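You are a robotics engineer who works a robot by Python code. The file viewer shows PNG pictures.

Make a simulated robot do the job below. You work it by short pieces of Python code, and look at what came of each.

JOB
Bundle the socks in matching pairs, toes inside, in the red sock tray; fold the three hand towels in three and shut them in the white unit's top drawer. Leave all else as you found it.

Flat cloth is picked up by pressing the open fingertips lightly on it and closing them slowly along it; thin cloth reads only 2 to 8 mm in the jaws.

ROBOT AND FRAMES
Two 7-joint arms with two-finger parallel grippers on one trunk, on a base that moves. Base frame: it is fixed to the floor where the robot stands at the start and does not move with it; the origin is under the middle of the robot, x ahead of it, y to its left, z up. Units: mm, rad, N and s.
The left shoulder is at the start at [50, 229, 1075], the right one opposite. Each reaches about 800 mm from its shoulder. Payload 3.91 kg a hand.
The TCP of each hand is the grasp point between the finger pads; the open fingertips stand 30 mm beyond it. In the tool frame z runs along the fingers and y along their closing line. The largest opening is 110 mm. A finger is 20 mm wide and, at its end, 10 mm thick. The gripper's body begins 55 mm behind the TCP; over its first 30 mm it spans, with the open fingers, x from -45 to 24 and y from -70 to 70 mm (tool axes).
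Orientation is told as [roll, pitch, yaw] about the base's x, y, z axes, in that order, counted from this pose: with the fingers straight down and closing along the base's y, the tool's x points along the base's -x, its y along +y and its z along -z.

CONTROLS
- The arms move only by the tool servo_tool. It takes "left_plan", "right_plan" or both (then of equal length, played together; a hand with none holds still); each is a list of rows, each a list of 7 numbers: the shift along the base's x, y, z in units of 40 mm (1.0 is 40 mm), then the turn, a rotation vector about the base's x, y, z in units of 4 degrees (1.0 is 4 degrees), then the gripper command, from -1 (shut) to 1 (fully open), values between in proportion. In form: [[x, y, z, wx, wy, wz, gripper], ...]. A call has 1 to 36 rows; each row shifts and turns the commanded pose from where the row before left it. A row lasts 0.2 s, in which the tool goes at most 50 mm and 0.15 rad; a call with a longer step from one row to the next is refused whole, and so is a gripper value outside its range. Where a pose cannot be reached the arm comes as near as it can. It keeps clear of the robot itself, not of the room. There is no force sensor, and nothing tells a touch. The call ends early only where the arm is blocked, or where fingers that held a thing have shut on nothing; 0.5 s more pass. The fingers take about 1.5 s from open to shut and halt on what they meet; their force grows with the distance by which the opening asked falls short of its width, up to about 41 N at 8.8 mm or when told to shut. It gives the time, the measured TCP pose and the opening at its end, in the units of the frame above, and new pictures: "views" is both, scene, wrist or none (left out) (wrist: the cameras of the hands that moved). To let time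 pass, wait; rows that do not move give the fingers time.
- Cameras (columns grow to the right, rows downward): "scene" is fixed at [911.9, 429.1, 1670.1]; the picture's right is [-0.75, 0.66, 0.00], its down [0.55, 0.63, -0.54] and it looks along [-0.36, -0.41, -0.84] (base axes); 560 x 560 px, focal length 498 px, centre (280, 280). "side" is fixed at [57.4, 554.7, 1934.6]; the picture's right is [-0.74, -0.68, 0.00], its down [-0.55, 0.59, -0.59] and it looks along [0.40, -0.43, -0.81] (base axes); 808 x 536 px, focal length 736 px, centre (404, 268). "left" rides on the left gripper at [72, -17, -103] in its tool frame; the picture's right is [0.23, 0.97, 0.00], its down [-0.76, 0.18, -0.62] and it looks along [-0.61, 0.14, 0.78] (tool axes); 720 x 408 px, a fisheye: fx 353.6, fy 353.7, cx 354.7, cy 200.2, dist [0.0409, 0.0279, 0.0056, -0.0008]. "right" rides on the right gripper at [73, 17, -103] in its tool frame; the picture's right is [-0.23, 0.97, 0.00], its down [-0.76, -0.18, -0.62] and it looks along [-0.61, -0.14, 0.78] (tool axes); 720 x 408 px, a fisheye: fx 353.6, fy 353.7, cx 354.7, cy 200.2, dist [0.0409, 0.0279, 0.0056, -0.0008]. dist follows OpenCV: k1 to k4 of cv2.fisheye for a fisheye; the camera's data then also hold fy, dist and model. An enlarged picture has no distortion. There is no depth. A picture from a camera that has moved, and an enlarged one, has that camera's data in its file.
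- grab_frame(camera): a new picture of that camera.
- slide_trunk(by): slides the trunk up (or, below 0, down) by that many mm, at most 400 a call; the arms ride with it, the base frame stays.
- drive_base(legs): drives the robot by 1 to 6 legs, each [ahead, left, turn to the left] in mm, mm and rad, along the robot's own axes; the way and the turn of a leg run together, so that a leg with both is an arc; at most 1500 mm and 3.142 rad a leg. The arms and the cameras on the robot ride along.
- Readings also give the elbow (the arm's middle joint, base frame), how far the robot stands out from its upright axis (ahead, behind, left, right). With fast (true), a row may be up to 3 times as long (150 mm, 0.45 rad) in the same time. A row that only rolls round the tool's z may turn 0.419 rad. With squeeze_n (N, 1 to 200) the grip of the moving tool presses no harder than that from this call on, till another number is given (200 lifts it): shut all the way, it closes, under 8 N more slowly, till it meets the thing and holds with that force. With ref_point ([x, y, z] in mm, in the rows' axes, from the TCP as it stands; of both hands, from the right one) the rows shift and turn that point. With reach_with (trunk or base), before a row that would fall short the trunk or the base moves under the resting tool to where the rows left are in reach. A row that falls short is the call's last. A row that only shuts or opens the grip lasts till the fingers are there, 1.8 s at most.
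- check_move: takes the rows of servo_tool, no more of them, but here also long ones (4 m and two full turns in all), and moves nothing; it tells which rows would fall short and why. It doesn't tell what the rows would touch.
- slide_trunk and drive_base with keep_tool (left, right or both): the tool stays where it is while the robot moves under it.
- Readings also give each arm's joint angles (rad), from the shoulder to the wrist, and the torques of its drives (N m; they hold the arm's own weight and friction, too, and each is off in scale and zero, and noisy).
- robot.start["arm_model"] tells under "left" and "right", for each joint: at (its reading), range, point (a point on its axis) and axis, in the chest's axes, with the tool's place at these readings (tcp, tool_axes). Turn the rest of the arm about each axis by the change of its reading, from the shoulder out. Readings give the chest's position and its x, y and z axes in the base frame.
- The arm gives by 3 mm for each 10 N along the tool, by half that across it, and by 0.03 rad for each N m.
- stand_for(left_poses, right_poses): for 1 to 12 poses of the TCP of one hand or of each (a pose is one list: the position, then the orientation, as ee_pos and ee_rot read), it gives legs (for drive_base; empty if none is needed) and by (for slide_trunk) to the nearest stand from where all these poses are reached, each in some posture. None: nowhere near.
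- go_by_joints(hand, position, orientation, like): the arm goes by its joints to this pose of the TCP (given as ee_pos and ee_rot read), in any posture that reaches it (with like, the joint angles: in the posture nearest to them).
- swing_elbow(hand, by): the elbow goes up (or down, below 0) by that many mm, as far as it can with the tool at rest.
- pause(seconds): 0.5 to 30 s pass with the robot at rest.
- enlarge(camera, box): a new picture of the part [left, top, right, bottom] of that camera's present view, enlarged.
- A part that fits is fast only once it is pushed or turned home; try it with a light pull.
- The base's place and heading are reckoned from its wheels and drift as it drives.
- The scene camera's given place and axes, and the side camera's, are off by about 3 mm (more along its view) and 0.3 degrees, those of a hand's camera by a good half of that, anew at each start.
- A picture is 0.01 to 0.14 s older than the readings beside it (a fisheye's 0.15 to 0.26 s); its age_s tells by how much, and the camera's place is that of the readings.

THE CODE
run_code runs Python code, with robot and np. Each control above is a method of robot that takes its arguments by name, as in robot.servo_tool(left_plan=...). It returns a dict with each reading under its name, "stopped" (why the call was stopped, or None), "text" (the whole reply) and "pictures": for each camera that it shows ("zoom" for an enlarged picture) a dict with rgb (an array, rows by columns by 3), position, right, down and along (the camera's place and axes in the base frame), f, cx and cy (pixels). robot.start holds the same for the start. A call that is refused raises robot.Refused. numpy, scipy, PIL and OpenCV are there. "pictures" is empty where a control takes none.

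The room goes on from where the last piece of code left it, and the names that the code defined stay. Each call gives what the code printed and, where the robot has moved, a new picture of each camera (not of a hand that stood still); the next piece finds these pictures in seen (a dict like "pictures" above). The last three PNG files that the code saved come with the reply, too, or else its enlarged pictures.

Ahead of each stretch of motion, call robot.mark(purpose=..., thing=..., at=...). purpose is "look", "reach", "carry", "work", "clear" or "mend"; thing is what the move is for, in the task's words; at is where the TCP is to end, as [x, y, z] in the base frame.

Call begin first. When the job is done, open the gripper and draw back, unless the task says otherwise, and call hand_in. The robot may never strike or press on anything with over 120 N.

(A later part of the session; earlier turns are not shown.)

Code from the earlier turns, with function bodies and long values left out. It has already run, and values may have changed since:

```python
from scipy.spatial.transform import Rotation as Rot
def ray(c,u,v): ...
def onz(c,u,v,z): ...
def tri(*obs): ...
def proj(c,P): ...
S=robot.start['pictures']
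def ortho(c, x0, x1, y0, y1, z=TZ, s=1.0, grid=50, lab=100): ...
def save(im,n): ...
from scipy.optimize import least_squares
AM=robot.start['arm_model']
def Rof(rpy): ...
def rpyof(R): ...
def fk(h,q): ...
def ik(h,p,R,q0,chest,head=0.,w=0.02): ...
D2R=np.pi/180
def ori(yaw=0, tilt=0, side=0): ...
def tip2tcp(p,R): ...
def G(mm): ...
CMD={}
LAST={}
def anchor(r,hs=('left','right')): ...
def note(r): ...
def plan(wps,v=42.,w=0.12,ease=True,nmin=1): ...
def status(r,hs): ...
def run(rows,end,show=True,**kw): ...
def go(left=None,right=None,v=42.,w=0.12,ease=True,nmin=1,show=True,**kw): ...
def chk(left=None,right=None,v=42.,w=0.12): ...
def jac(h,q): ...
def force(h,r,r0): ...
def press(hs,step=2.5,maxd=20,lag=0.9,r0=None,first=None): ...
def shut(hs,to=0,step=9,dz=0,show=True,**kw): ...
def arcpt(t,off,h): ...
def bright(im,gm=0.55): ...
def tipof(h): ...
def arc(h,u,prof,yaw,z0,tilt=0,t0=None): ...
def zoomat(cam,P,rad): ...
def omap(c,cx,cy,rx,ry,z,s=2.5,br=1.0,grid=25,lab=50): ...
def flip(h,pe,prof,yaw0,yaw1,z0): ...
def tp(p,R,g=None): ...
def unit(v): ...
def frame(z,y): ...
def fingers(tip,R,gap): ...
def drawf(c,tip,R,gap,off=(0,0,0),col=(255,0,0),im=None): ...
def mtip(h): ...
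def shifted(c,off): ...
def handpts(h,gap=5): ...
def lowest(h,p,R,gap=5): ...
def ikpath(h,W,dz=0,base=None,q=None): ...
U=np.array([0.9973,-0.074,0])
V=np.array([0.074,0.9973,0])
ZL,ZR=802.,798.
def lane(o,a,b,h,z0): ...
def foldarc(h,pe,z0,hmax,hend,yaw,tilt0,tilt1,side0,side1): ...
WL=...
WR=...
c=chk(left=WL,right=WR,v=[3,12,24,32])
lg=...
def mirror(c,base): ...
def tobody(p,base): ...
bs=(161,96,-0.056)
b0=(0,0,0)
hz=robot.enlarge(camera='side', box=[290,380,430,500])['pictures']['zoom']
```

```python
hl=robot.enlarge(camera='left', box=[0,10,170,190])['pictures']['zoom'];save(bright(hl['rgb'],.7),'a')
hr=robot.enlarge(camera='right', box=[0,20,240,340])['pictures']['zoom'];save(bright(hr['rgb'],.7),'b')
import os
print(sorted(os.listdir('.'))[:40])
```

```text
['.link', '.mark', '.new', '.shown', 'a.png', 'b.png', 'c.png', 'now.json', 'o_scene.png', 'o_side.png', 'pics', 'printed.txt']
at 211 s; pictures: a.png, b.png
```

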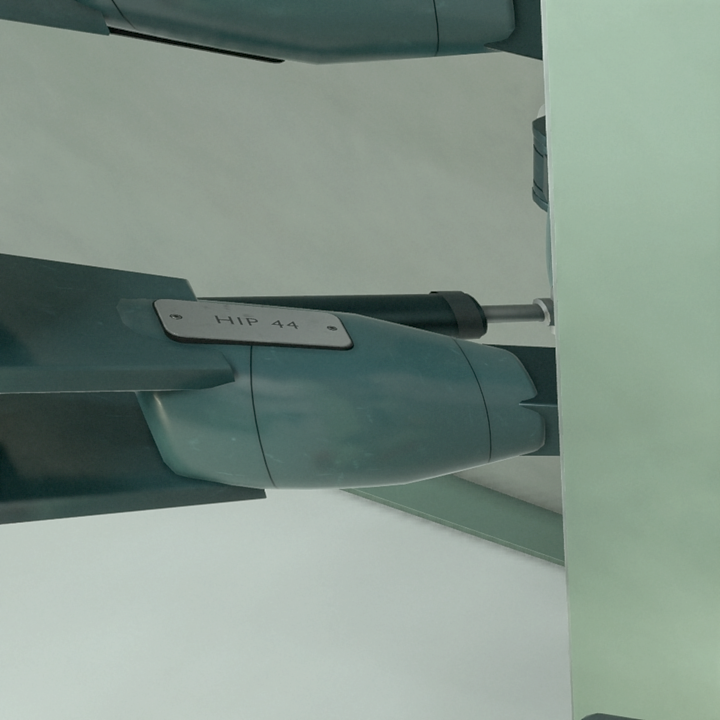

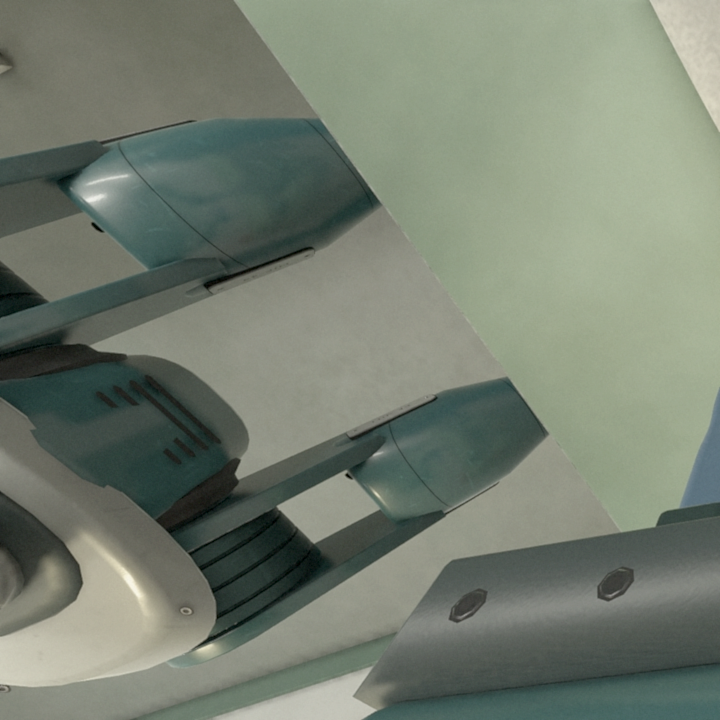

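```python
for nm,obs in [('plate top',[(hl,176,316),(hr,356,432),(lg,214,170)]),('plate bottom',[(hl,332,328),(hr,430,400),(lg,175,208)]),('knee end',[(hl,522,403),(lg,92,258)]),('pelvis bolt',[(hr,186,610),(mirror(lg,bs),423,173)])]:
    p,e=tri(*obs);print(nm,tobody(p,bs),e)
print('start knee',[onz(S['scene'],326,243,z) for z in (250,300,350,400)])
```

```text
plate top [ -7.  -76.3 617.9] [8.4, 6.8, 10.8]
plate bottom [ 31.3 -84.2 566. ] [9.0, 5.1, 9.3]
knee end [152.6 -80.1 575.5] [2.9, 2.9]
pelvis bolt [ -34.9 -125.2  793.3] [1.8, 1.8]
start knee [array([  83.3, -267.6,  250. ]), array([ 112.4, -243.1,  300. ]), array([ 141.6, -218.6,  350. ]), array([ 170.8, -194. ,  400. ])]
at 211 s; pictures: none, as the robot has not moved
```

```python
def chk_rows(h,W):
    p,R=CMD[h][0],CMD[h][1];rows=[]
    for x in W:
        rows.append(list((np.array(x[0])-p)/40)+list(Rot.from_matrix(x[1]@R.T).as_rotvec()/(4*D2R))+[CMD[h][2]]);p,R=np.array(x[0]),x[1]
    return robot.check_move(**{h+'_plan':rows})['text']
Rb=Rot.from_euler('z',bs[2]).as_matrix()
def fromb(p): return Rb@np.array(p,float)+[bs[0],bs[1],0]
print(LAST['stands out'])
for tgt in [(260,330,450),(130,270,450),(130,225,450),(130,170,450),(250,140,430),(215,140,430)]:
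    far=np.array(tgt)+([0,130,0] if tgt[1]>160 else [110,0,0])
    Rr_=ori(-93,0,0) if tgt[1]>160 else ori(177,0,0)
    if tgt[1]<=160: Rr_=ori(-183,0,0)
    W=[tp(fromb([far[0]+60,far[1]+30,800]),Rr_),tp(fromb(far),Rr_)]+[tp(fromb(far+(np.array(tgt)-far)*k/4),Rr_) for k in range(1,5)]
    print(tgt,chk_rows('left',W)[:330])
```

```text
[550.0, 300.0, 520.0, 400.0]
(260, 330, 450) every row is in reach
(130, 270, 450) every row is in reach
(130, 225, 450) left hand would fall short: row 1, 2, 6 (row 1: joint 4 at its end (1 is at the shoulder); short by 44.0 mm and 0.035 rad; no clear posture reaches the last pose from here; it does with the base -71.0 mm ahead and -71.0 to the left; with reach_with the robot looks for a place from which the rows are in reach)
(130, 170, 450) left hand would fall short: row 1, 2, 4, 5, 6 (row 1: joint 4 at its end (1 is at the shoulder); short by 85.0 mm and 0.052 rad; no clear posture reaches the last pose from here; it does with the base 0.0 mm ahead and -100.0 to the left; with reach_with the robot looks for a place from which the rows are in reach)
(250, 140, 430) left hand would fall short: row 5, 6 (row 5: the arm would meet the robot's body; short by 15.0 mm and 0.0 rad; no clear posture reaches the last pose from here; it does with the base -71.0 mm ahead and 71.0 to the left; with reach_with the robot looks for a place from which the rows are in reach)
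(215, 140, 430) left hand would fall short: row 4, 5, 6 (row 4: the arm would meet the robot's body; short by 22.0 mm and 0.0 rad; no clear posture reaches the last pose from here; it does with the base -100.0 mm ahead and 0.0 to the left; with reach_with the robot looks for a place from which the rows are in reach)
at 211 s; pictures: scene, side
```

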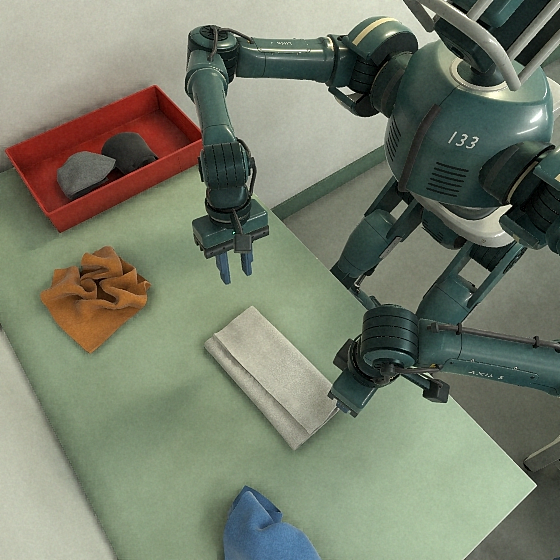

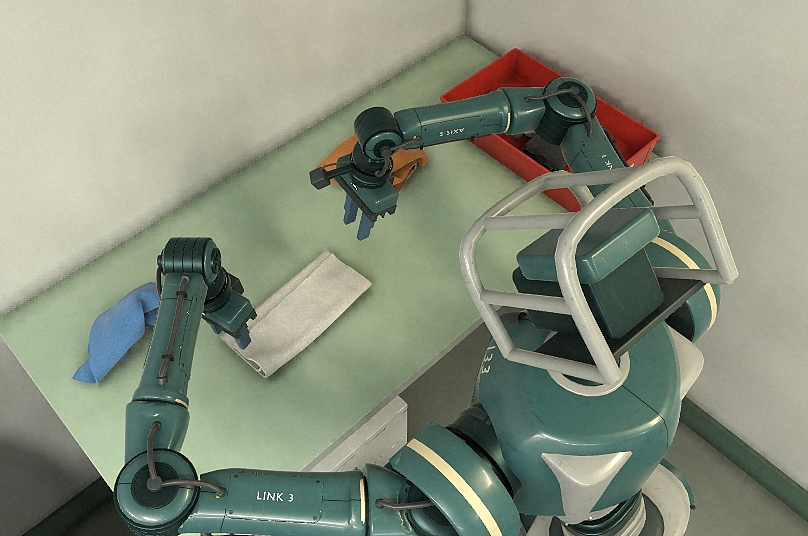

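```python
sd=seen['side']
print('unit corner',tri((S['left'],262,76),(S['right'],463,84),(hz,616,108)),tri((S['left'],262,76),(hz,616,108)))
robot.mark(purpose='reach',thing='top drawer handle',at=[455,292,520])
r=robot.drive_base(legs=[[-3,-243,-0.018]]);note(r);anchor(r)
print(r['text'])
```

```text
unit corner (array([497.2,  72.4, 582.9]), [8.9, 4.7, 4.2]) (array([485.4,  83.4, 622.9]), [5.5, 5.5])
clock: 213.9
left_ee_pos: [644.7, 50.4, 972.0]
left_ee_rot: [0.002, -0.089, -1.414]
left_finger_gap: 40.4
left_joint angles: [1.843, 0.86, -1.67, 1.667, 1.801, -1.583, -0.529]
left_joint torques: [13.13, -0.84, 6.04, -1.43, 0.09, 0.1, -0.01]
left_elbow: [436.9, 285.0, 1131.0]
right_ee_pos: [636.8, -236.1, 978.0]
right_ee_rot: [0.09, 0.173, -1.761]
right_finger_gap: 29.6
right_joint angles: [1.805, 0.445, -1.607, 1.564, -1.389, 1.445, -0.326]
right_joint torques: [14.73, 1.24, 6.29, -0.83, -0.08, -0.03, -0.13]
right_elbow: [447.1, -514.0, 1141.0]
trunk travel left (down, up): [-294.0, 209.0]
robot x, y, heading: [142.0, -143.2, -0.078]
stands out: [550.0, 300.0, 520.0, 400.0]
chest position: [143.4, -144.7, 1074.3]
chest axes: [[0.9971, -0.0764, -0.0001], [0.0764, 0.9971, -0.0004], [0.0002, 0.0003, 1.0]]
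at 214 s; pictures: scene, right, left, side
```

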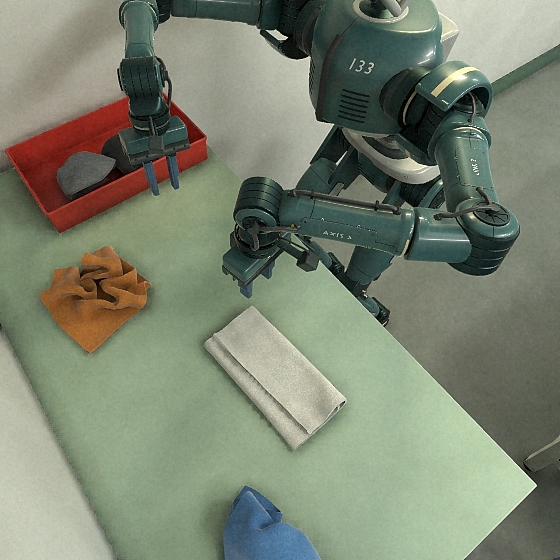

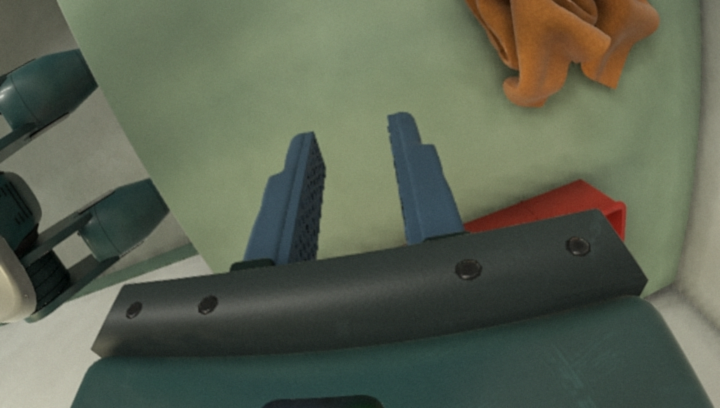

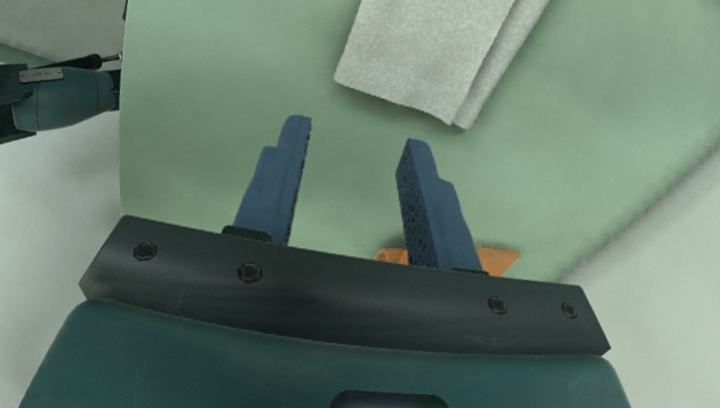

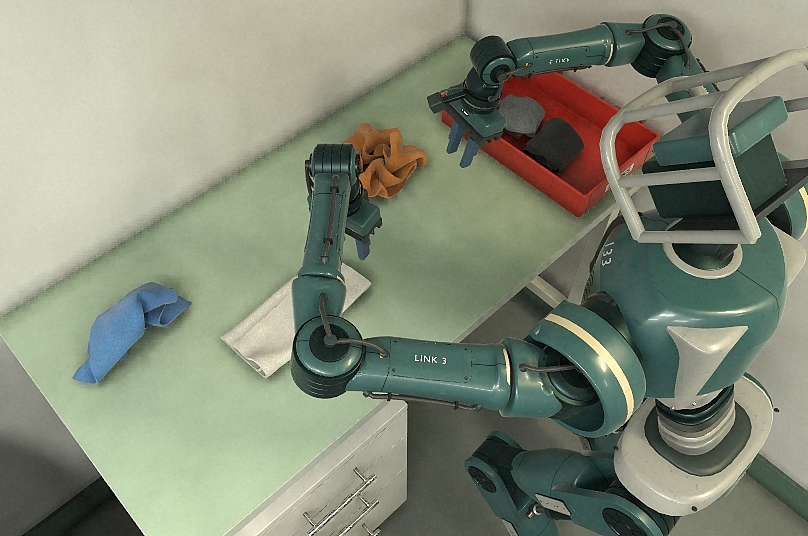

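```python
save(omap(seen['left'],690,50,100,110,809,s=3),'b')
a2=zoomat('side',[690,50,810],120);save(omap(a2,690,50,100,110,809,s=3),'c')
hz=robot.enlarge(camera='side', box=[270,430,430,536])['pictures']['zoom'];save(hz['rgb'],'a')
```

```text
at 214 s; pictures: b.png, c.png, a.png
```

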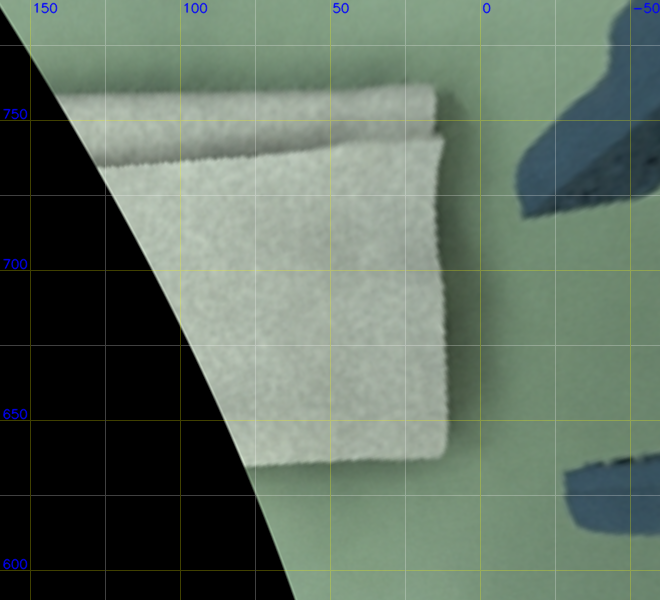

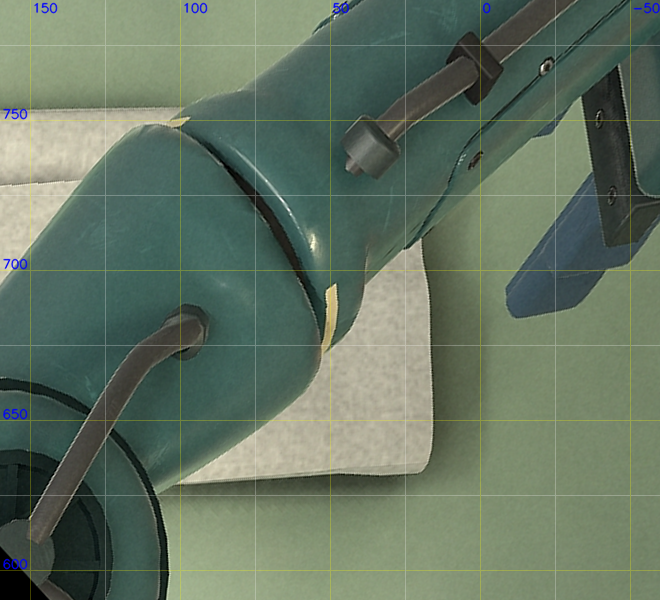

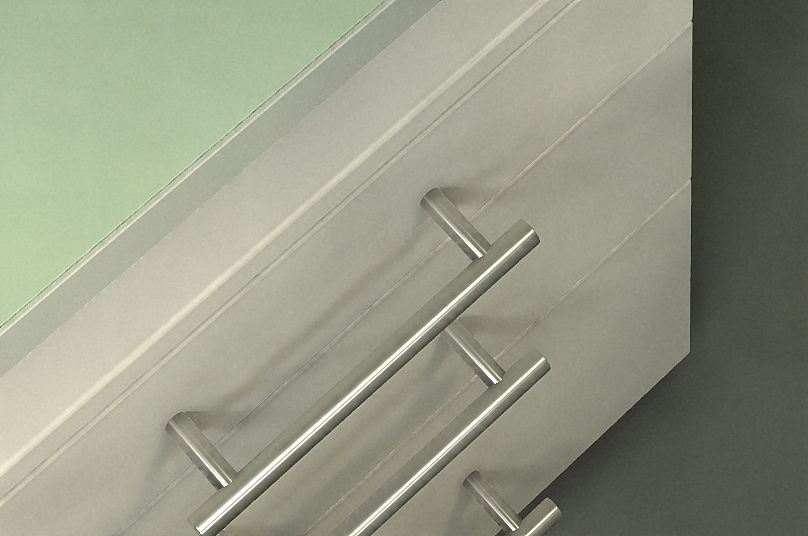

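```python
c0=onz(hz,689,352,5);print('floor corner',c0)
def onplane(c,u,v,p0,n):
    o,d=ray(c,u,v);return o+d*((np.array(p0)-o)@n)/(d@n)
for nm,uv in [('post R base',(431,198)),('post L base',(178,422)),('gap1',(692,22)),('gap2',(691,181)),('drawer top',(400,148)),('unit top',(400,110))]:
    print(nm,onplane(hz,*uv,c0,U))
zp=onplane(hz,431,198,c0,U)[2]
hR=onz(hz,532,230,zp);hL=onz(hz,203,528,zp);print(hR,hL,np.linalg.norm(hR-hL),'standoff',(c0-(hR+hL)/2)@U)
```

```text
floor corner [495.5  69.8   5. ]
post R base [506.2 213.9 481.5]
post L base [515.8 344.1 478.9]
gap1 [495.5  69.5 427.5]
gap2 [495.4  69.3 243.6]
drawer top [507.  224.7 553.2]
unit top [506.8 222.1 586.5]
[467.  195.9 481.5] [478.2 365.6 481.5] 170.06356506648038 standoff 38.41786394067064
at 214 s; pictures: none, as the robot has not moved
```

```python
RH=ori(-94.3,0,57)
WL=[tp([520,210,935],ori(-88,0,8),G(34)),tp([400,290,860],ori(-94,0,24)),tp([375,295,700],ori(-94.3,0,45)),tp([415,284,535],RH,G(32))]
q=ikpath('left',WL)
ikpath('left',[tp([485,279,482],RH),tp([340,290,482],RH),tp([190,301,482],RH)],q=q)
c=chk(left=WL,v=[40,40,40,34])
```

```text
left [515.8 209.9 964.7] [1.9, 1.56, -1.62, 2.18, 1.64, -1.7, -0.83] err 0.0 0.0 elb [ 257.8  386.8 1081.1]
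left [387.8 290.9 887.4] [1.88, 2.44, -1.74, 2.47, 1.43, -1.36, -1.52] err 0.0 0.0 elb [  16.3  310.7 1002.4]
left [353.8 296.6 721.2] [1.66, 2.54, -2.48, 2.19, 1.29, -0.19, -2.0] err 0.0 0.0 elb [ -19.   285.  1036.7]
left [389.9 285.9 551.3] [0.5, 1.15, -2.25, 1.5, 1.94, 1.21, -1.85] err 0.1 0.0 elb [288.9 351.3 945.1]
left [459.9 280.9 498.3] [0.52, 0.95, -2.19, 1.2, 2.0, 1.06, -1.73] err 0.0 0.0 elb [315.  315.8 901.1]
left [314.9 291.9 498.3] [0.23, 0.94, -2.23, 1.2, 1.97, 1.38, -1.71] err 0.0 0.0 elb [262.9 318.4 882.3]
left [164.9 302.9 498.3] [-0.16, 0.77, -2.21, 0.9, 2.02, 1.64, -1.59] err 0.0 0.0 elb [178.9 288.2 846.2]
20 rows: left hand would fall short: row 15, 16, 17, 18, 19, 20 (row 15: joint 2, 3 at its end (1 is at the shoulder); short by 7.0 mm and 0.017 rad; another posture of the arm reaches the last pose; with reach_with the robot looks for a place from which the rows are in reach)
at 214 s; pictures: scene, side
```

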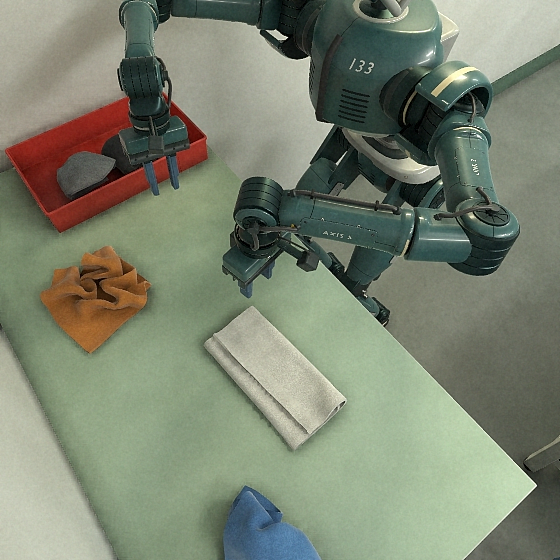

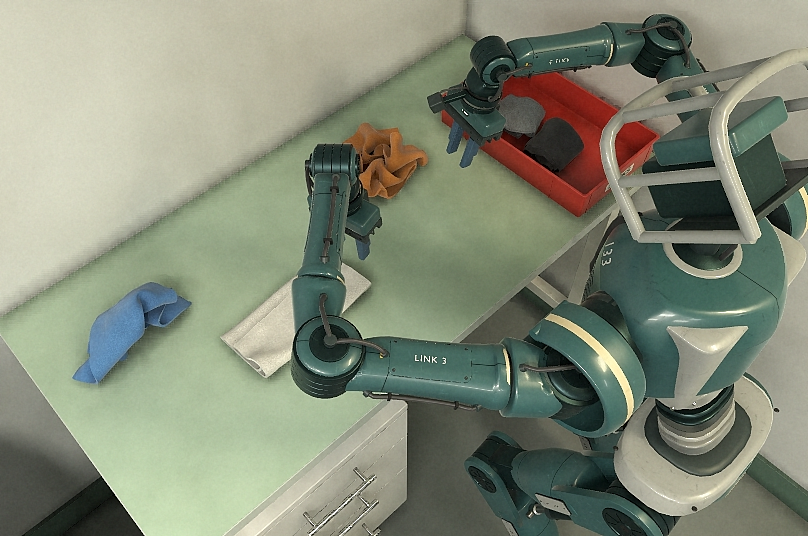

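```python
def boxdist(P,lo,hi): return np.linalg.norm(np.maximum(np.maximum(lo-P,P-hi),0),axis=-1)
T0=np.array([447,0,0.])   # table front edge at y=0
def tloc(P): P=np.asarray(P)-T0;return np.stack([P@U,P@V,P[...,2]],-1)
def handdense(h,gap):
    cy=-17 if h=='left' else 17
    P=[[a,s*(gap/2+b),c] for a in(-10,10) for s in(-1,1) for b,c in((0,30),(10,30),(16,0),(20,-30),(20,-55))]
    P+=[[a,b,c] for a in(-45,-10,24) for b in(-70,0,70) for c in(-55,-85,-115)]
    P+=[[72+a,cy+b,-103+c] for a in(-18,24) for b in(-20,20) for c in(-32,10)]
    P+=[[52*np.cos(t),52*np.sin(t),c] for t in np.arange(0,6.28,.7) for c in(-140,-190,-230)]
    return np.array(P,float)
def sim(h,W,v=42,dz=0,q=None,verbose=True,boxes=None,every=3,start=None):
    sv=list(CMD[h])
    if start is not None: CMD[h]=list(start)
    rows,end,path=plan({h:W},v);CMD[h]=sv
    P,Rs,g=path[h];q=np.array(LAST[h+'_joint angles']) if q is None else np.array(q)
    ch=np.array(LAST['chest position'])+[0,0,dz];hd=LAST['robot x, y, heading'][2];Rc=Rot.from_euler('z',hd).as_matrix()
    boxes=boxes or {'table':([0,-660,773],[600,620,803]),'unit':([43,72,0],[560,505,590])}
    worst={k:1e9 for k in boxes};emax=0;ey=1e9
    for i in range(1,len(P)):
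        R=Rs[i].as_matrix();q,e1,e2,el=ik(h,P[i],R,q,ch,hd);emax=max(emax,e1+100*e2);ey=min(ey,el[1])
        _,_,pts=fk(h,q);pts=[Rc@x+ch for x in pts]
        arm=np.array([pts[a]+(pts[b]-pts[a])*f for a,b in((1,3),(3,5)) for f in np.linspace(0,1,6)])
        HP=handdense(h,(g[i]+1)*55)@R.T+P[i];cl={}
        for k,(lo,hi) in boxes.items():
            cl[k]=round(min(boxdist(tloc(HP),np.array(lo),np.array(hi)).min(),boxdist(tloc(arm),np.array(lo),np.array(hi)).min()-58));worst[k]=min(worst[k],cl[k])
        if verbose and (i%every==0 or i==len(P)-1): print(i,P[i]+30*R[:,2],np.round(q,2).tolist(),round(e1+100*e2,1),el,cl)
    print('worst',worst,'err',round(emax,1),'elbow ymin',round(ey))
    return q
pull=[tp([485,279,482],RH),tp([190,301,482],RH)]
WA=[tp([530,95,885],ori(-70,0,-8),G(34)),tp([395,125,832],ori(-50,-14,-12)),tp([345,150,730],ori(-50,-10,-6)),tp([355,215,600],ori(-75,0,22)),tp([415,284,535],RH,G(32))]
q=sim('left',WA+pull)
print(chk(left=WA+pull)['text'][:0])
```

```text
3 [592.9  72.5 914.7] [1.83, 1.0, -1.7, 1.86, 1.81, -1.59, -0.39] 0.0 [ 408.8  315.2 1118.5] {'table': 109, 'unit': 322}
6 [525.6  96.3 883.1] [1.8, 1.16, -1.75, 2.07, 1.81, -1.6, -0.23] 0.0 [ 371.9  343.9 1103.7] {'table': 76, 'unit': 289}
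9 [452.4 112.1 859. ] [1.78, 1.28, -1.81, 2.28, 1.79, -1.63, 0.04] 0.0 [ 339.7  361.9 1092.3] {'table': 50, 'unit': 263}
12 [391.4 126.3 828.4] [1.72, 1.38, -1.89, 2.42, 1.72, -1.62, 0.26] 0.0 [ 310.5  374.  1079.4] {'table': 44, 'unit': 245}
15 [351.5 142.4 758.3] [1.52, 1.49, -2.02, 2.48, 1.4, -1.45, 0.23] 9.0 [ 278.1  382.8 1063.4] {'table': 21, 'unit': 204}
18 [345.7 161.2 700.9] [1.34, 1.53, -2.13, 2.48, 0.98, -1.25, 0.22] 5.6 [ 262.6  385.6 1056.8] {'table': 20, 'unit': 169}
21 [348.2 181.5 656. ] [1.19, 1.53, -2.26, 2.45, 0.49, -1.08, 0.29] 0.0 [ 255.3  386.4 1052.5] {'table': 38, 'unit': 144}
24 [352.1 202.4 618.8] [1.06, 1.5, -2.35, 2.33, 0.04, -0.94, 0.43] 0.0 [ 259.2  385.2 1044.7] {'table': 64, 'unit': 130}
27 [358.  224.4 589.9] [0.93, 1.44, -2.4, 2.18, -0.42, -0.9, 0.69] 0.0 [ 268.8  381.8 1030.3] {'table': 95, 'unit': 123}
30 [372.4 253.5 570.6] [0.81, 1.37, -2.42, 1.98, -0.82, -0.97, 0.98] 0.0 [ 278.4  376.4 1011.6] {'table': 120, 'unit': 114}
33 [394.5 277.9 553. ] [0.7, 1.25, -2.42, 1.73, -1.07, -1.12, 1.21] 0.0 [293.3 364.  979.8] {'table': 141, 'unit': 98}
36 [427.4 283.4 523.5] [0.6, 1.07, -2.39, 1.45, -1.13, -1.24, 1.34] 0.0 [309.4 338.7 933.7] {'table': 130, 'unit': 69}
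39 [484.8 279.  482. ] [0.59, 0.92, -2.34, 1.2, -1.07, -1.12, 1.44] 0.0 [329.4 308.6 900.7] {'table': 92, 'unit': 12}
42 [467.  280.4 482. ] [0.56, 0.92, -2.35, 1.21, -1.07, -1.16, 1.44] 0.0 [323.3 310.5 899.3] {'table': 100, 'unit': 30}
45 [410.9 284.6 482. ] [0.46, 0.93, -2.36, 1.23, -1.09, -1.28, 1.44] 0.0 [303.7 313.7 892.1] {'table': 126, 'unit': 86}
48 [304.3 292.6 482. ] [0.21, 0.88, -2.37, 1.16, -1.09, -1.5, 1.47] 0.0 [258.8 307.6 868.6] {'table': 162, 'unit': 193}
51 [190. 301. 482.] [-0.11, 0.75, -2.34, 0.9, -1.03, -1.68, 1.58] 0.0 [186.5 282.2 840. ] {'table': 225, 'unit': 307}
worst {'table': 15, 'unit': 12} err 9.0 elbow ymin 282
51 rows: left hand would fall short: row 8 (row 8: joint 4 at its end (1 is at the shoulder); short by 44.0 mm and 0.052 rad; another posture of the arm reaches the last pose; with reach_with the robot looks for a place from which the rows are in reach)
at 214 s; pictures: scene, side
```

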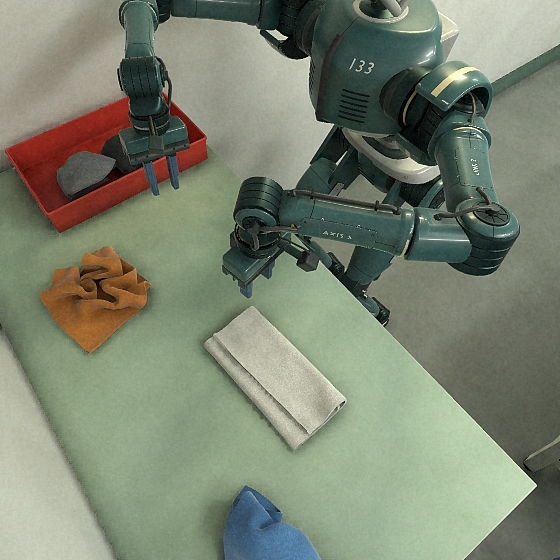

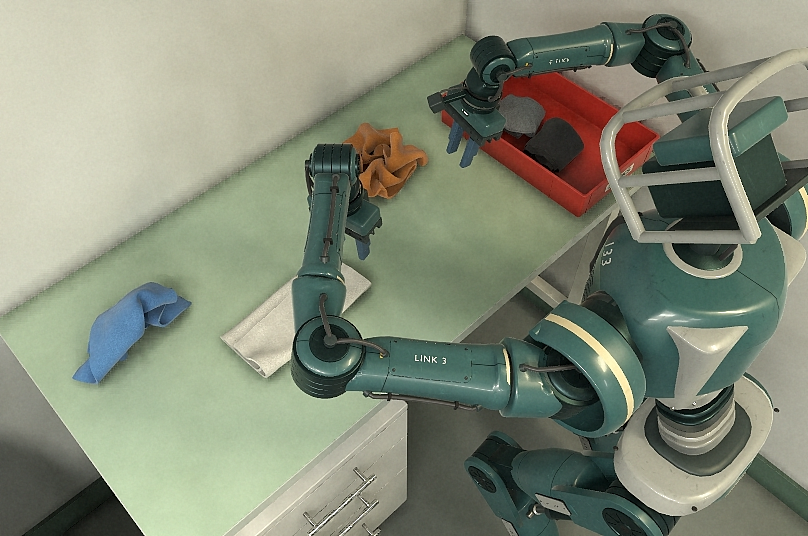

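```python
def ik_elbow(h,p,R,q0,chest,head,zel):
    Rc=Rot.from_euler('z',head).as_matrix();pl=Rc.T@(np.array(p)-chest);Rl=Rc.T@R
    lo,hi=np.array(AM[h]['range']).T
    def f(q):
        a,b,pts=fk(h,q);return np.r_[(a-pl)/100,Rot.from_matrix(b@Rl.T).as_rotvec(),(pts[3][2]+chest[2]-zel)/300,.005*(q-q0)]
    return least_squares(f,np.clip(q0,lo+.04,hi-.04),bounds=(lo+.03,hi-.03)).x
ch=np.array(LAST['chest position']);hd=LAST['robot x, y, heading'][2]
RH=ori(-94.3,0,38)
pull=[tp([483,279,477],RH),tp([190,301,477],RH)]
for dz,drop in [(100,110),(100,170)]:
    st=[CMD['left'][0]+[0,0,dz],CMD['left'][1],CMD['left'][2]]
    q0=ik_elbow('left',st[0],st[1],np.array(LAST['left_joint angles']),ch+[0,0,dz],hd,1131+dz-drop);print('dz',dz,'drop',drop,np.round(q0,2).tolist())
    WA=[tp([540,150,920],ori(-88,0,4),G(34)),tp([410,235,835],ori(-94,0,8)),tp([372,270,700],ori(-94,0,16)),tp([395,284,580],ori(-94.3,0,30)),tp([440,282,532],RH,G(32))]
    q=sim('left',WA+pull,dz=dz,q=q0,start=st,every=4)
```

```text
dz 100 drop 110 [1.3, 0.75, -0.9, 1.67, 1.45, -1.98, -0.51]
4 [600.3  96.5 981. ] [1.11, 0.99, -0.9, 1.92, 1.42, -1.85, -0.57] 0.0 [ 399.4  316.5 1104. ] {'table': 177, 'unit': 390}
8 [537.6 151.9 918. ] [0.88, 1.31, -0.94, 2.17, 1.36, -1.58, -0.67] 0.0 [ 314.1  368.3 1123.3] {'table': 113, 'unit': 326}
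12 [453.5 206.6 871. ] [0.7, 1.74, -1.13, 2.37, 1.27, -1.1, -0.78] 0.0 [ 219.2  388.6 1206.6] {'table': 70, 'unit': 285}
16 [396.2 245.8 807.8] [0.59, 1.88, -1.46, 2.36, 0.91, -0.69, -0.74] 0.0 [ 194.9  383.4 1237.8] {'table': 43, 'unit': 238}
20 [371.9 269.3 704.5] [0.62, 1.67, -1.85, 2.1, 0.15, -0.45, -0.16] 0.1 [ 225.   390.  1179.3] {'table': 50, 'unit': 165}
24 [388.6 283.3 600.9] [0.38, 1.32, -1.83, 1.67, -0.81, -0.5, 0.82] 0.1 [ 264.   372.4 1084.7] {'table': 79, 'unit': 101}
28 [452.  281.3 516.8] [0.3, 0.96, -1.78, 1.11, -1.22, -0.57, 1.3] 0.0 [283.4 317.4 987.8] {'table': 102, 'unit': 38}
32 [476.1 279.5 477. ] [0.32, 0.76, -1.83, 0.78, -1.38, -0.53, 1.57] 0.0 [295.4 274.1 947.1] {'table': 87, 'unit': 14}
36 [410.4 284.6 477. ] [0.2, 0.81, -1.83, 0.87, -1.34, -0.65, 1.5] 0.0 [268.4 287.7 950.8] {'table': 138, 'unit': 80}
40 [254.9 296.2 477. ] [-0.09, 0.77, -1.86, 0.79, -1.36, -0.95, 1.56] 0.0 [200.4 282.3 939. ] {'table': 236, 'unit': 236}
42 [190. 301. 477.] [-0.23, 0.67, -1.87, 0.61, -1.37, -1.06, 1.66] 0.0 [162.2 260.8 926.7] {'table': 270, 'unit': 301}
worst {'table': 43, 'unit': 7} err 0.1 elbow ymin 261
dz 100 drop 170 [1.16, 0.74, -0.72, 1.73, 1.37, -1.98, -0.52]
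4 [600.3  96.5 981. ] [1.09, 0.98, -0.88, 1.92, 1.41, -1.86, -0.57] 0.0 [ 399.7  315.4 1100.9] {'table': 177, 'unit': 390}
8 [537.6 151.9 918. ] [0.86, 1.31, -0.91, 2.17, 1.35, -1.59, -0.67] 0.0 [ 313.9  368.  1121.2] {'table': 113, 'unit': 326}
12 [453.5 206.6 871. ] [0.67, 1.74, -1.11, 2.37, 1.27, -1.1, -0.78] 0.0 [ 219.8  388.4 1207.9] {'table': 70, 'unit': 285}
16 [396.2 245.8 807.8] [0.57, 1.88, -1.44, 2.36, 0.91, -0.68, -0.73] 0.0 [ 196.5  383.2 1239.2] {'table': 43, 'unit': 238}
20 [371.9 269.3 704.5] [0.6, 1.66, -1.83, 2.1, 0.15, -0.45, -0.15] 0.1 [ 225.6  390.  1179.5] {'table': 50, 'unit': 165}
24 [388.6 283.3 600.9] [0.36, 1.33, -1.81, 1.67, -0.81, -0.5, 0.81] 0.1 [ 262.7  372.6 1084.6] {'table': 79, 'unit': 101}
28 [452.  281.3 516.8] [0.29, 0.96, -1.76, 1.11, -1.22, -0.56, 1.3] 0.0 [281.6 317.7 987.5] {'table': 102, 'unit': 38}
32 [476.1 279.5 477. ] [0.31, 0.76, -1.81, 0.78, -1.39, -0.52, 1.57] 0.0 [294.  274.4 946.9] {'table': 87, 'unit': 14}
36 [410.4 284.6 477. ] [0.2, 0.81, -1.81, 0.87, -1.35, -0.65, 1.5] 0.0 [266.9 288.1 950.8] {'table': 138, 'unit': 80}
40 [254.9 296.2 477. ] [-0.09, 0.77, -1.84, 0.79, -1.37, -0.95, 1.56] 0.0 [199.1 282.6 939.4] {'table': 237, 'unit': 236}
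42 [190. 301. 477.] [-0.23, 0.67, -1.86, 0.61, -1.39, -1.06, 1.66] 0.0 [161.3 261.1 927.1] {'table': 271, 'unit': 301}
worst {'table': 43, 'unit': 7} err 0.1 elbow ymin 261
at 214 s; pictures: none, as the robot has not moved
```

```python
for dz in (70,110):
    print('dz',dz)
    W=[(CMD['left'][0]-[0,0,dz],CMD['left'][1])]+[(x[0]-[0,0,dz],x[1]) for x in WA+pull]
    bx={'table':([0,-660,773-dz],[600,620,803-dz]),'unit':([43,72,0],[560,505,590-dz])}
    q=sim('left',W,boxes=bx,every=6)
    c=chk(left=W,v=60,w=.147)
```

```text
dz 70
6 [608.2  86.4 860.1] [1.74, 1.04, -1.76, 1.9, 1.63, -1.44, -0.55] 0.0 [ 402.8  322.8 1099.3] {'table': 126, 'unit': 339}
12 [473.6 194.5 820.2] [1.7, 1.67, -1.84, 2.36, 1.39, -1.41, -0.8] 0.0 [ 224.   390.  1067.4] {'table': 85, 'unit': 302}
18 [387.1 252.7 714.2] [1.53, 2.06, -2.19, 2.38, 0.97, -0.95, -1.08] 0.0 [ 102.5  370.7 1067.7] {'table': 49, 'unit': 220}
24 [382.3 280.9 556.6] [1.07, 1.48, -2.5, 1.9, -0.61, -0.49, 0.64] 0.1 [ 263.8  384.  1040.5] {'table': 69, 'unit': 112}
30 [472.5 279.8 420.6] [0.62, 0.87, -2.32, 1.11, -1.01, -0.71, 1.44] 0.0 [340.4 297.5 894.4] {'table': 72, 'unit': 15}
36 [434.4 282.7 407. ] [0.53, 0.84, -2.32, 1.07, -1.03, -0.78, 1.48] 0.0 [325.4 293.3 879.9] {'table': 98, 'unit': 53}
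42 [213.7 299.2 407. ] [0.05, 0.77, -2.34, 0.95, -1.04, -1.21, 1.56] 0.0 [225.3 285.1 841.7] {'table': 207, 'unit': 274}
43 [190. 301. 407.] [-0.01, 0.74, -2.34, 0.89, -1.04, -1.25, 1.58] 0.0 [209.5 279.3 836.2] {'table': 219, 'unit': 298}
worst {'table': 40, 'unit': 4} err 0.2 elbow ymin 279
43 rows: every row is in reach
dz 110
6 [637.7  56.2 825.7] [1.66, 0.9, -1.78, 1.75, 1.62, -1.36, -0.53] 0.0 [ 435.1  294.6 1087.9] {'table': 131, 'unit': 344}
12 [509.7 171.6 798.5] [1.65, 1.48, -1.87, 2.25, 1.37, -1.34, -0.69] 0.0 [ 283.1  381.9 1072.3] {'table': 103, 'unit': 317}
18 [403.5 240.2 713.3] [1.46, 1.91, -2.12, 2.36, 1.0, -0.97, -0.96] 0.0 [ 145.5  383.4 1073.6] {'table': 40, 'unit': 249}
24 [374.4 274.2 563.6] [1.16, 1.52, -2.52, 1.96, -0.27, -0.44, 0.29] 0.2 [ 254.2  386.3 1048.4] {'table': 54, 'unit': 142}
30 [435.7 282.2 426.5] [0.56, 0.93, -2.27, 1.2, -1.03, -0.75, 1.38] 0.0 [323.3 311.7 900.9] {'table': 102, 'unit': 51}
36 [465.8 280.3 367. ] [0.43, 0.66, -2.27, 0.7, -1.14, -0.67, 1.7] 0.0 [318.1 250.7 838.1] {'table': 83, 'unit': 21}
42 [302.6 292.6 367. ] [0.14, 0.7, -2.26, 0.77, -1.09, -0.98, 1.63] 0.0 [248.3 264.5 827.4] {'table': 189, 'unit': 185}
45 [190. 301. 367.] [-0.16, 0.56, -2.25, 0.47, -1.08, -1.12, 1.76] 0.0 [167.5 234.2 808.3] {'table': 260, 'unit': 298}
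worst {'table': 40, 'unit': 4} err 0.2 elbow ymin 234
45 rows: every row is in reach
at 214 s; pictures: scene, side
```

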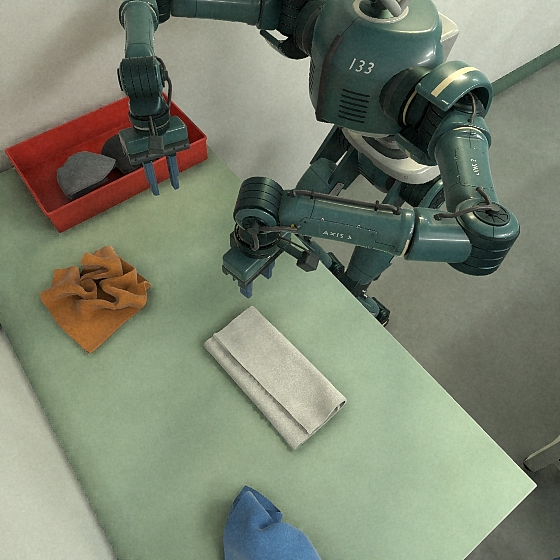

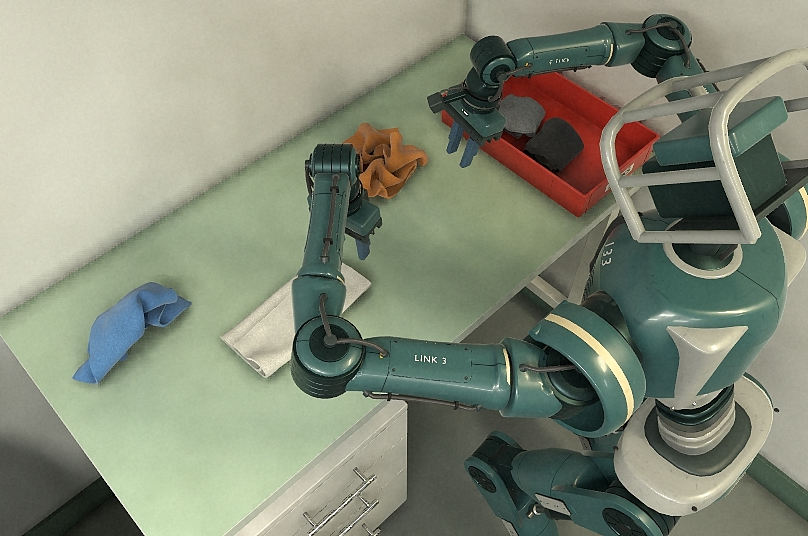

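```python
robot.mark(purpose='reach',thing='top drawer handle',at=[455,282,505])
r=robot.slide_trunk(by=85);note(r);anchor(r)
WA=[tp([535,150,920],ori(-88,0,4),G(34)),tp([403,232,835],ori(-94,0,8)),tp([366,268,700],ori(-94,0,16)),tp([388,283,595],ori(-94.3,0,30)),tp([428,281,550],RH,G(30))]
q=sim('left',WA,verbose=False)
c=chk(left=WA,v=[38,32,32,34,28])
if 'every row' in c['text']:
    r=go(left=WA,v=[38,32,32,34,28])
    zl=robot.enlarge(camera='left', box=[160,0,560,260])['pictures']['zoom'];save(zl['rgb'],'a')
    hz=robot.enlarge(camera='side', box=[270,430,430,536])['pictures']['zoom'];save(hz['rgb'],'b')
```

```text
worst {'table': 48, 'unit': 63} err 0.3 elbow ymin 297
22 rows: every row is in reach
left pos [409.  282.3 574.1] err [-0.6 -0.1  0.5] rot err [ 0.   0.1 -0.1] gap 31.4 q [0.52, 1.11, -2.1, 1.41, -1.05, -0.72, 1.2] elb [ 298.  343. 1020.] tq [4.21, 10.16, 0.18, 0.5, -0.03, -0.48, -0.04]
t 220.5 chest [143.2, -145.1, 1158.4] stopped None
at 221 s; pictures: scene, right, left, side, a.png, b.png
```

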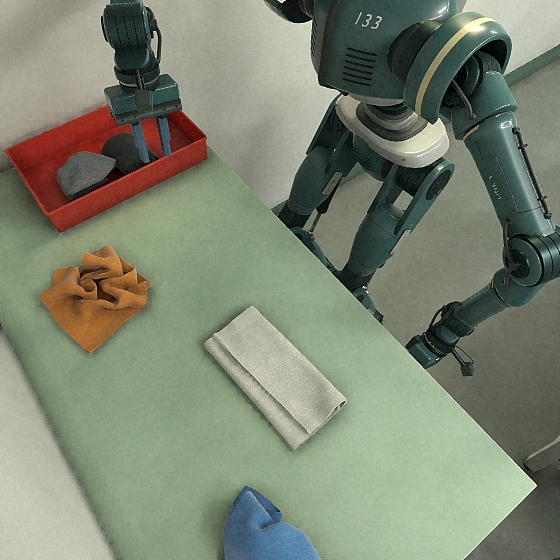

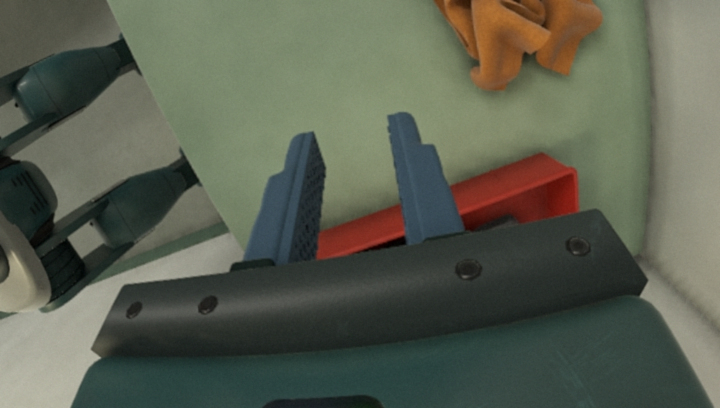

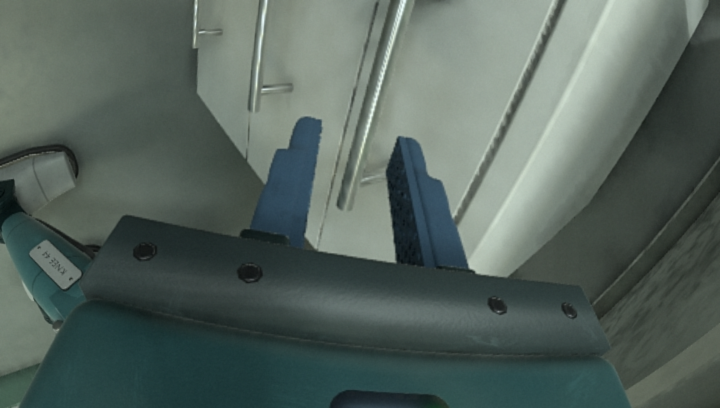

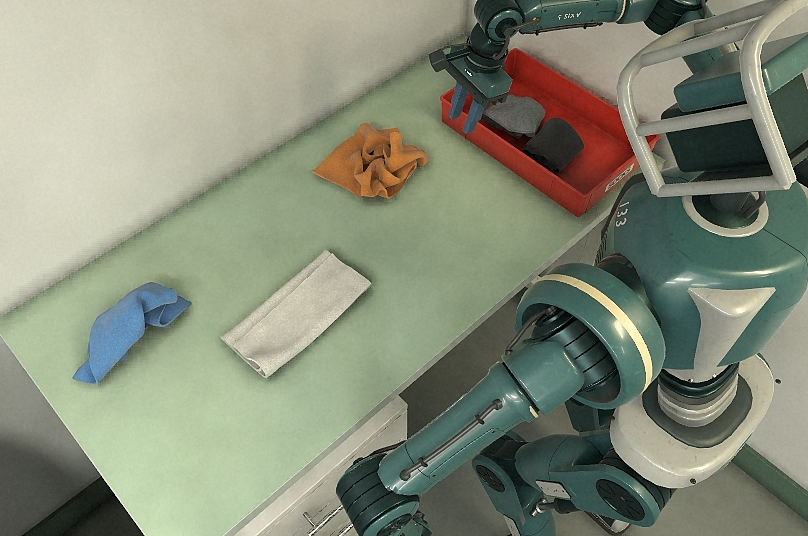

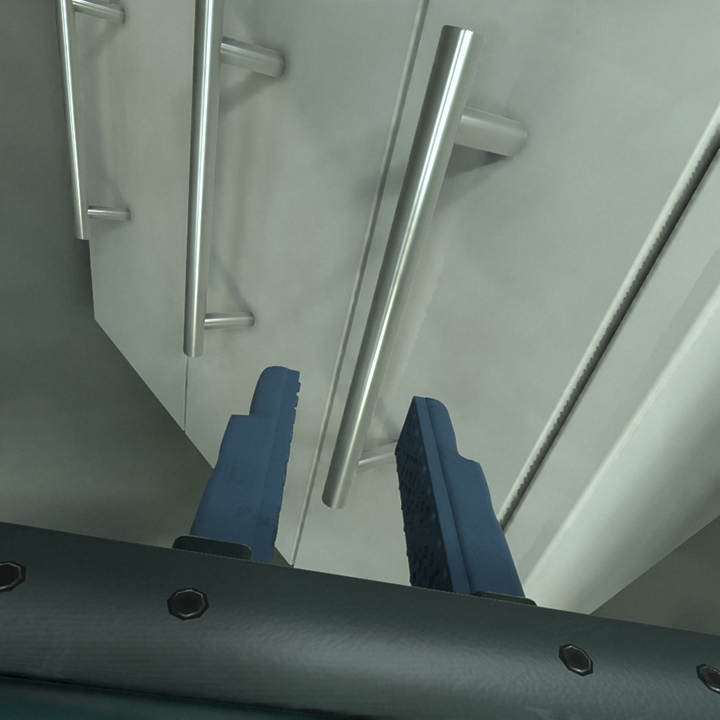

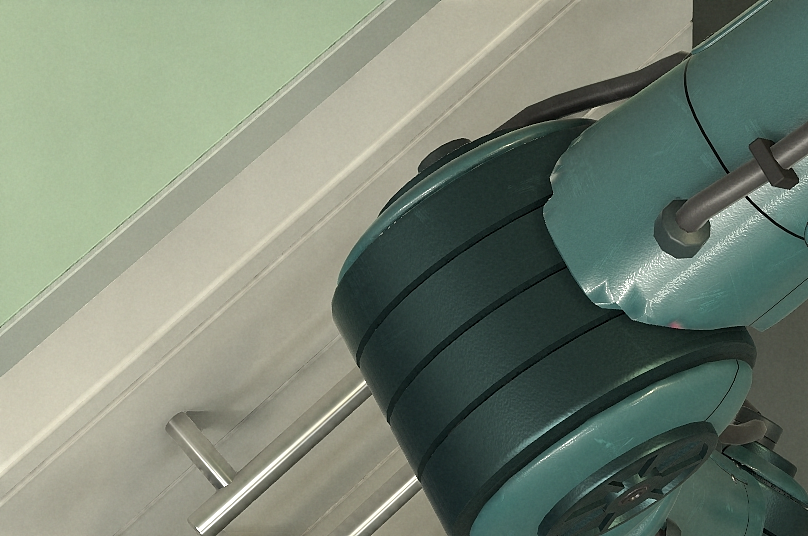

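```python
o1_,d1=ray(zl,462,29);o2_,d2=ray(zl,334,501)
for z in (480,490,495,500,510):
    a=o1_+d1*(z-o1_[2])/d1[2];b=o2_+d2*(z-o2_[2])/d2[2];print(z,a,b,round(np.linalg.norm(a-b),1),round(np.linalg.norm(onz(hz,532,230,z)-onz(hz,203,528,z)),1),onz(hz,532,230,z),onz(hz,203,528,z))
```

```text
480 [511.5 367.5 480. ] [497.  153.9 480. ] 214.1 170.2 [467.4 195.5 480. ] [478.7 365.4 480. ]
490 [501. 367. 490.] [487.4 166.4 490. ] 201.1 169.1 [464.6 198.  490. ] [475.8 366.7 490. ]
495 [495.7 366.8 495. ] [482.6 172.6 495. ] 194.7 168.5 [463.2 199.2 495. ] [474.3 367.3 495. ]
500 [490.5 366.6 500. ] [477.8 178.8 500. ] 188.2 167.9 [461.8 200.4 500. ] [472.9 368.  500. ]
510 [480.  366.1 510. ] [468.1 191.2 510. ] 175.3 166.7 [459.  202.9 510. ] [470.  369.3 510. ]
at 221 s; pictures: none, as the robot has not moved
```

```python
bar=np.array([467,283,517.]);zt=RH[:,2]
r=go(left=[tp(bar-22*zt,RH,G(28)),tp(bar+14*zt,RH)],v=[22,14],show=False)
r=shut(['left'],step=10)
```

```text
left pos [456.8 283.5 530.1] err [-0.4 -0.2  0.5] rot err [ 0.   0.3 -0. ] gap 11.6 q [0.5, 0.93, -2.05, 1.11, -1.11, -0.6, 1.36] elb [316. 310. 979.] tq [5.25, 9.31, 0.89, -0.63, -0.26, -0.57, 0.08]
t 223.7 chest [143.2, -145.1, 1158.4] stopped None
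at 224 s; pictures: scene, left, side
```

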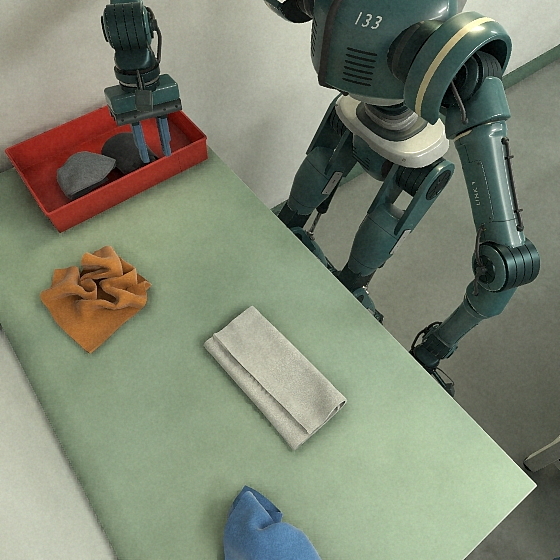

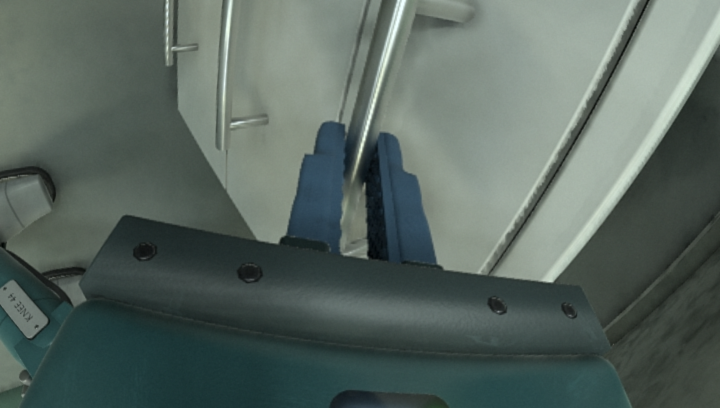

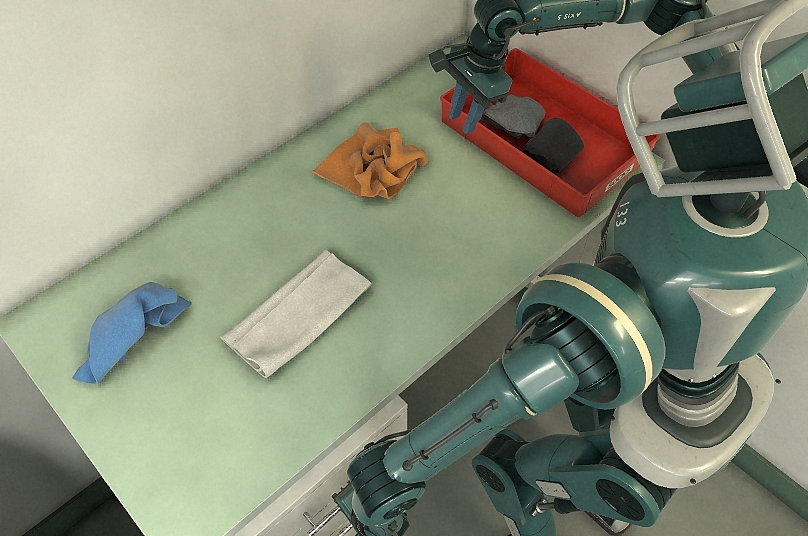

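```python
UD=np.array([np.cos(4.1*D2R),-np.sin(4.1*D2R),0])
p_closed=CMD['left'][0].copy();rg=dict(LAST)
robot.mark(purpose='work',thing='top drawer',at=(p_closed-UD*300).tolist())
r=go(left=[(p_closed-UD*25,),(p_closed-UD*180,)],v=[10,24])
print(force('left',r,rg))
```

```text
left pos [277.3 296.5 529.7] err [-0.3 -0.1  0.1] rot err [-0.1 -0.1 -0. ] gap 11.6 q [0.16, 0.95, -2.1, 1.16, -1.19, -0.99, 1.42] elb [251. 319. 966.] tq [-0.93, 11.29, -2.39, 0.48, 0.0, 0.02, -0.07]
t 226.3 chest [143.2, -145.1, 1159.0] stopped None
[ 9.9 -0.4 -6.5]
at 226 s; pictures: scene, left, side
```

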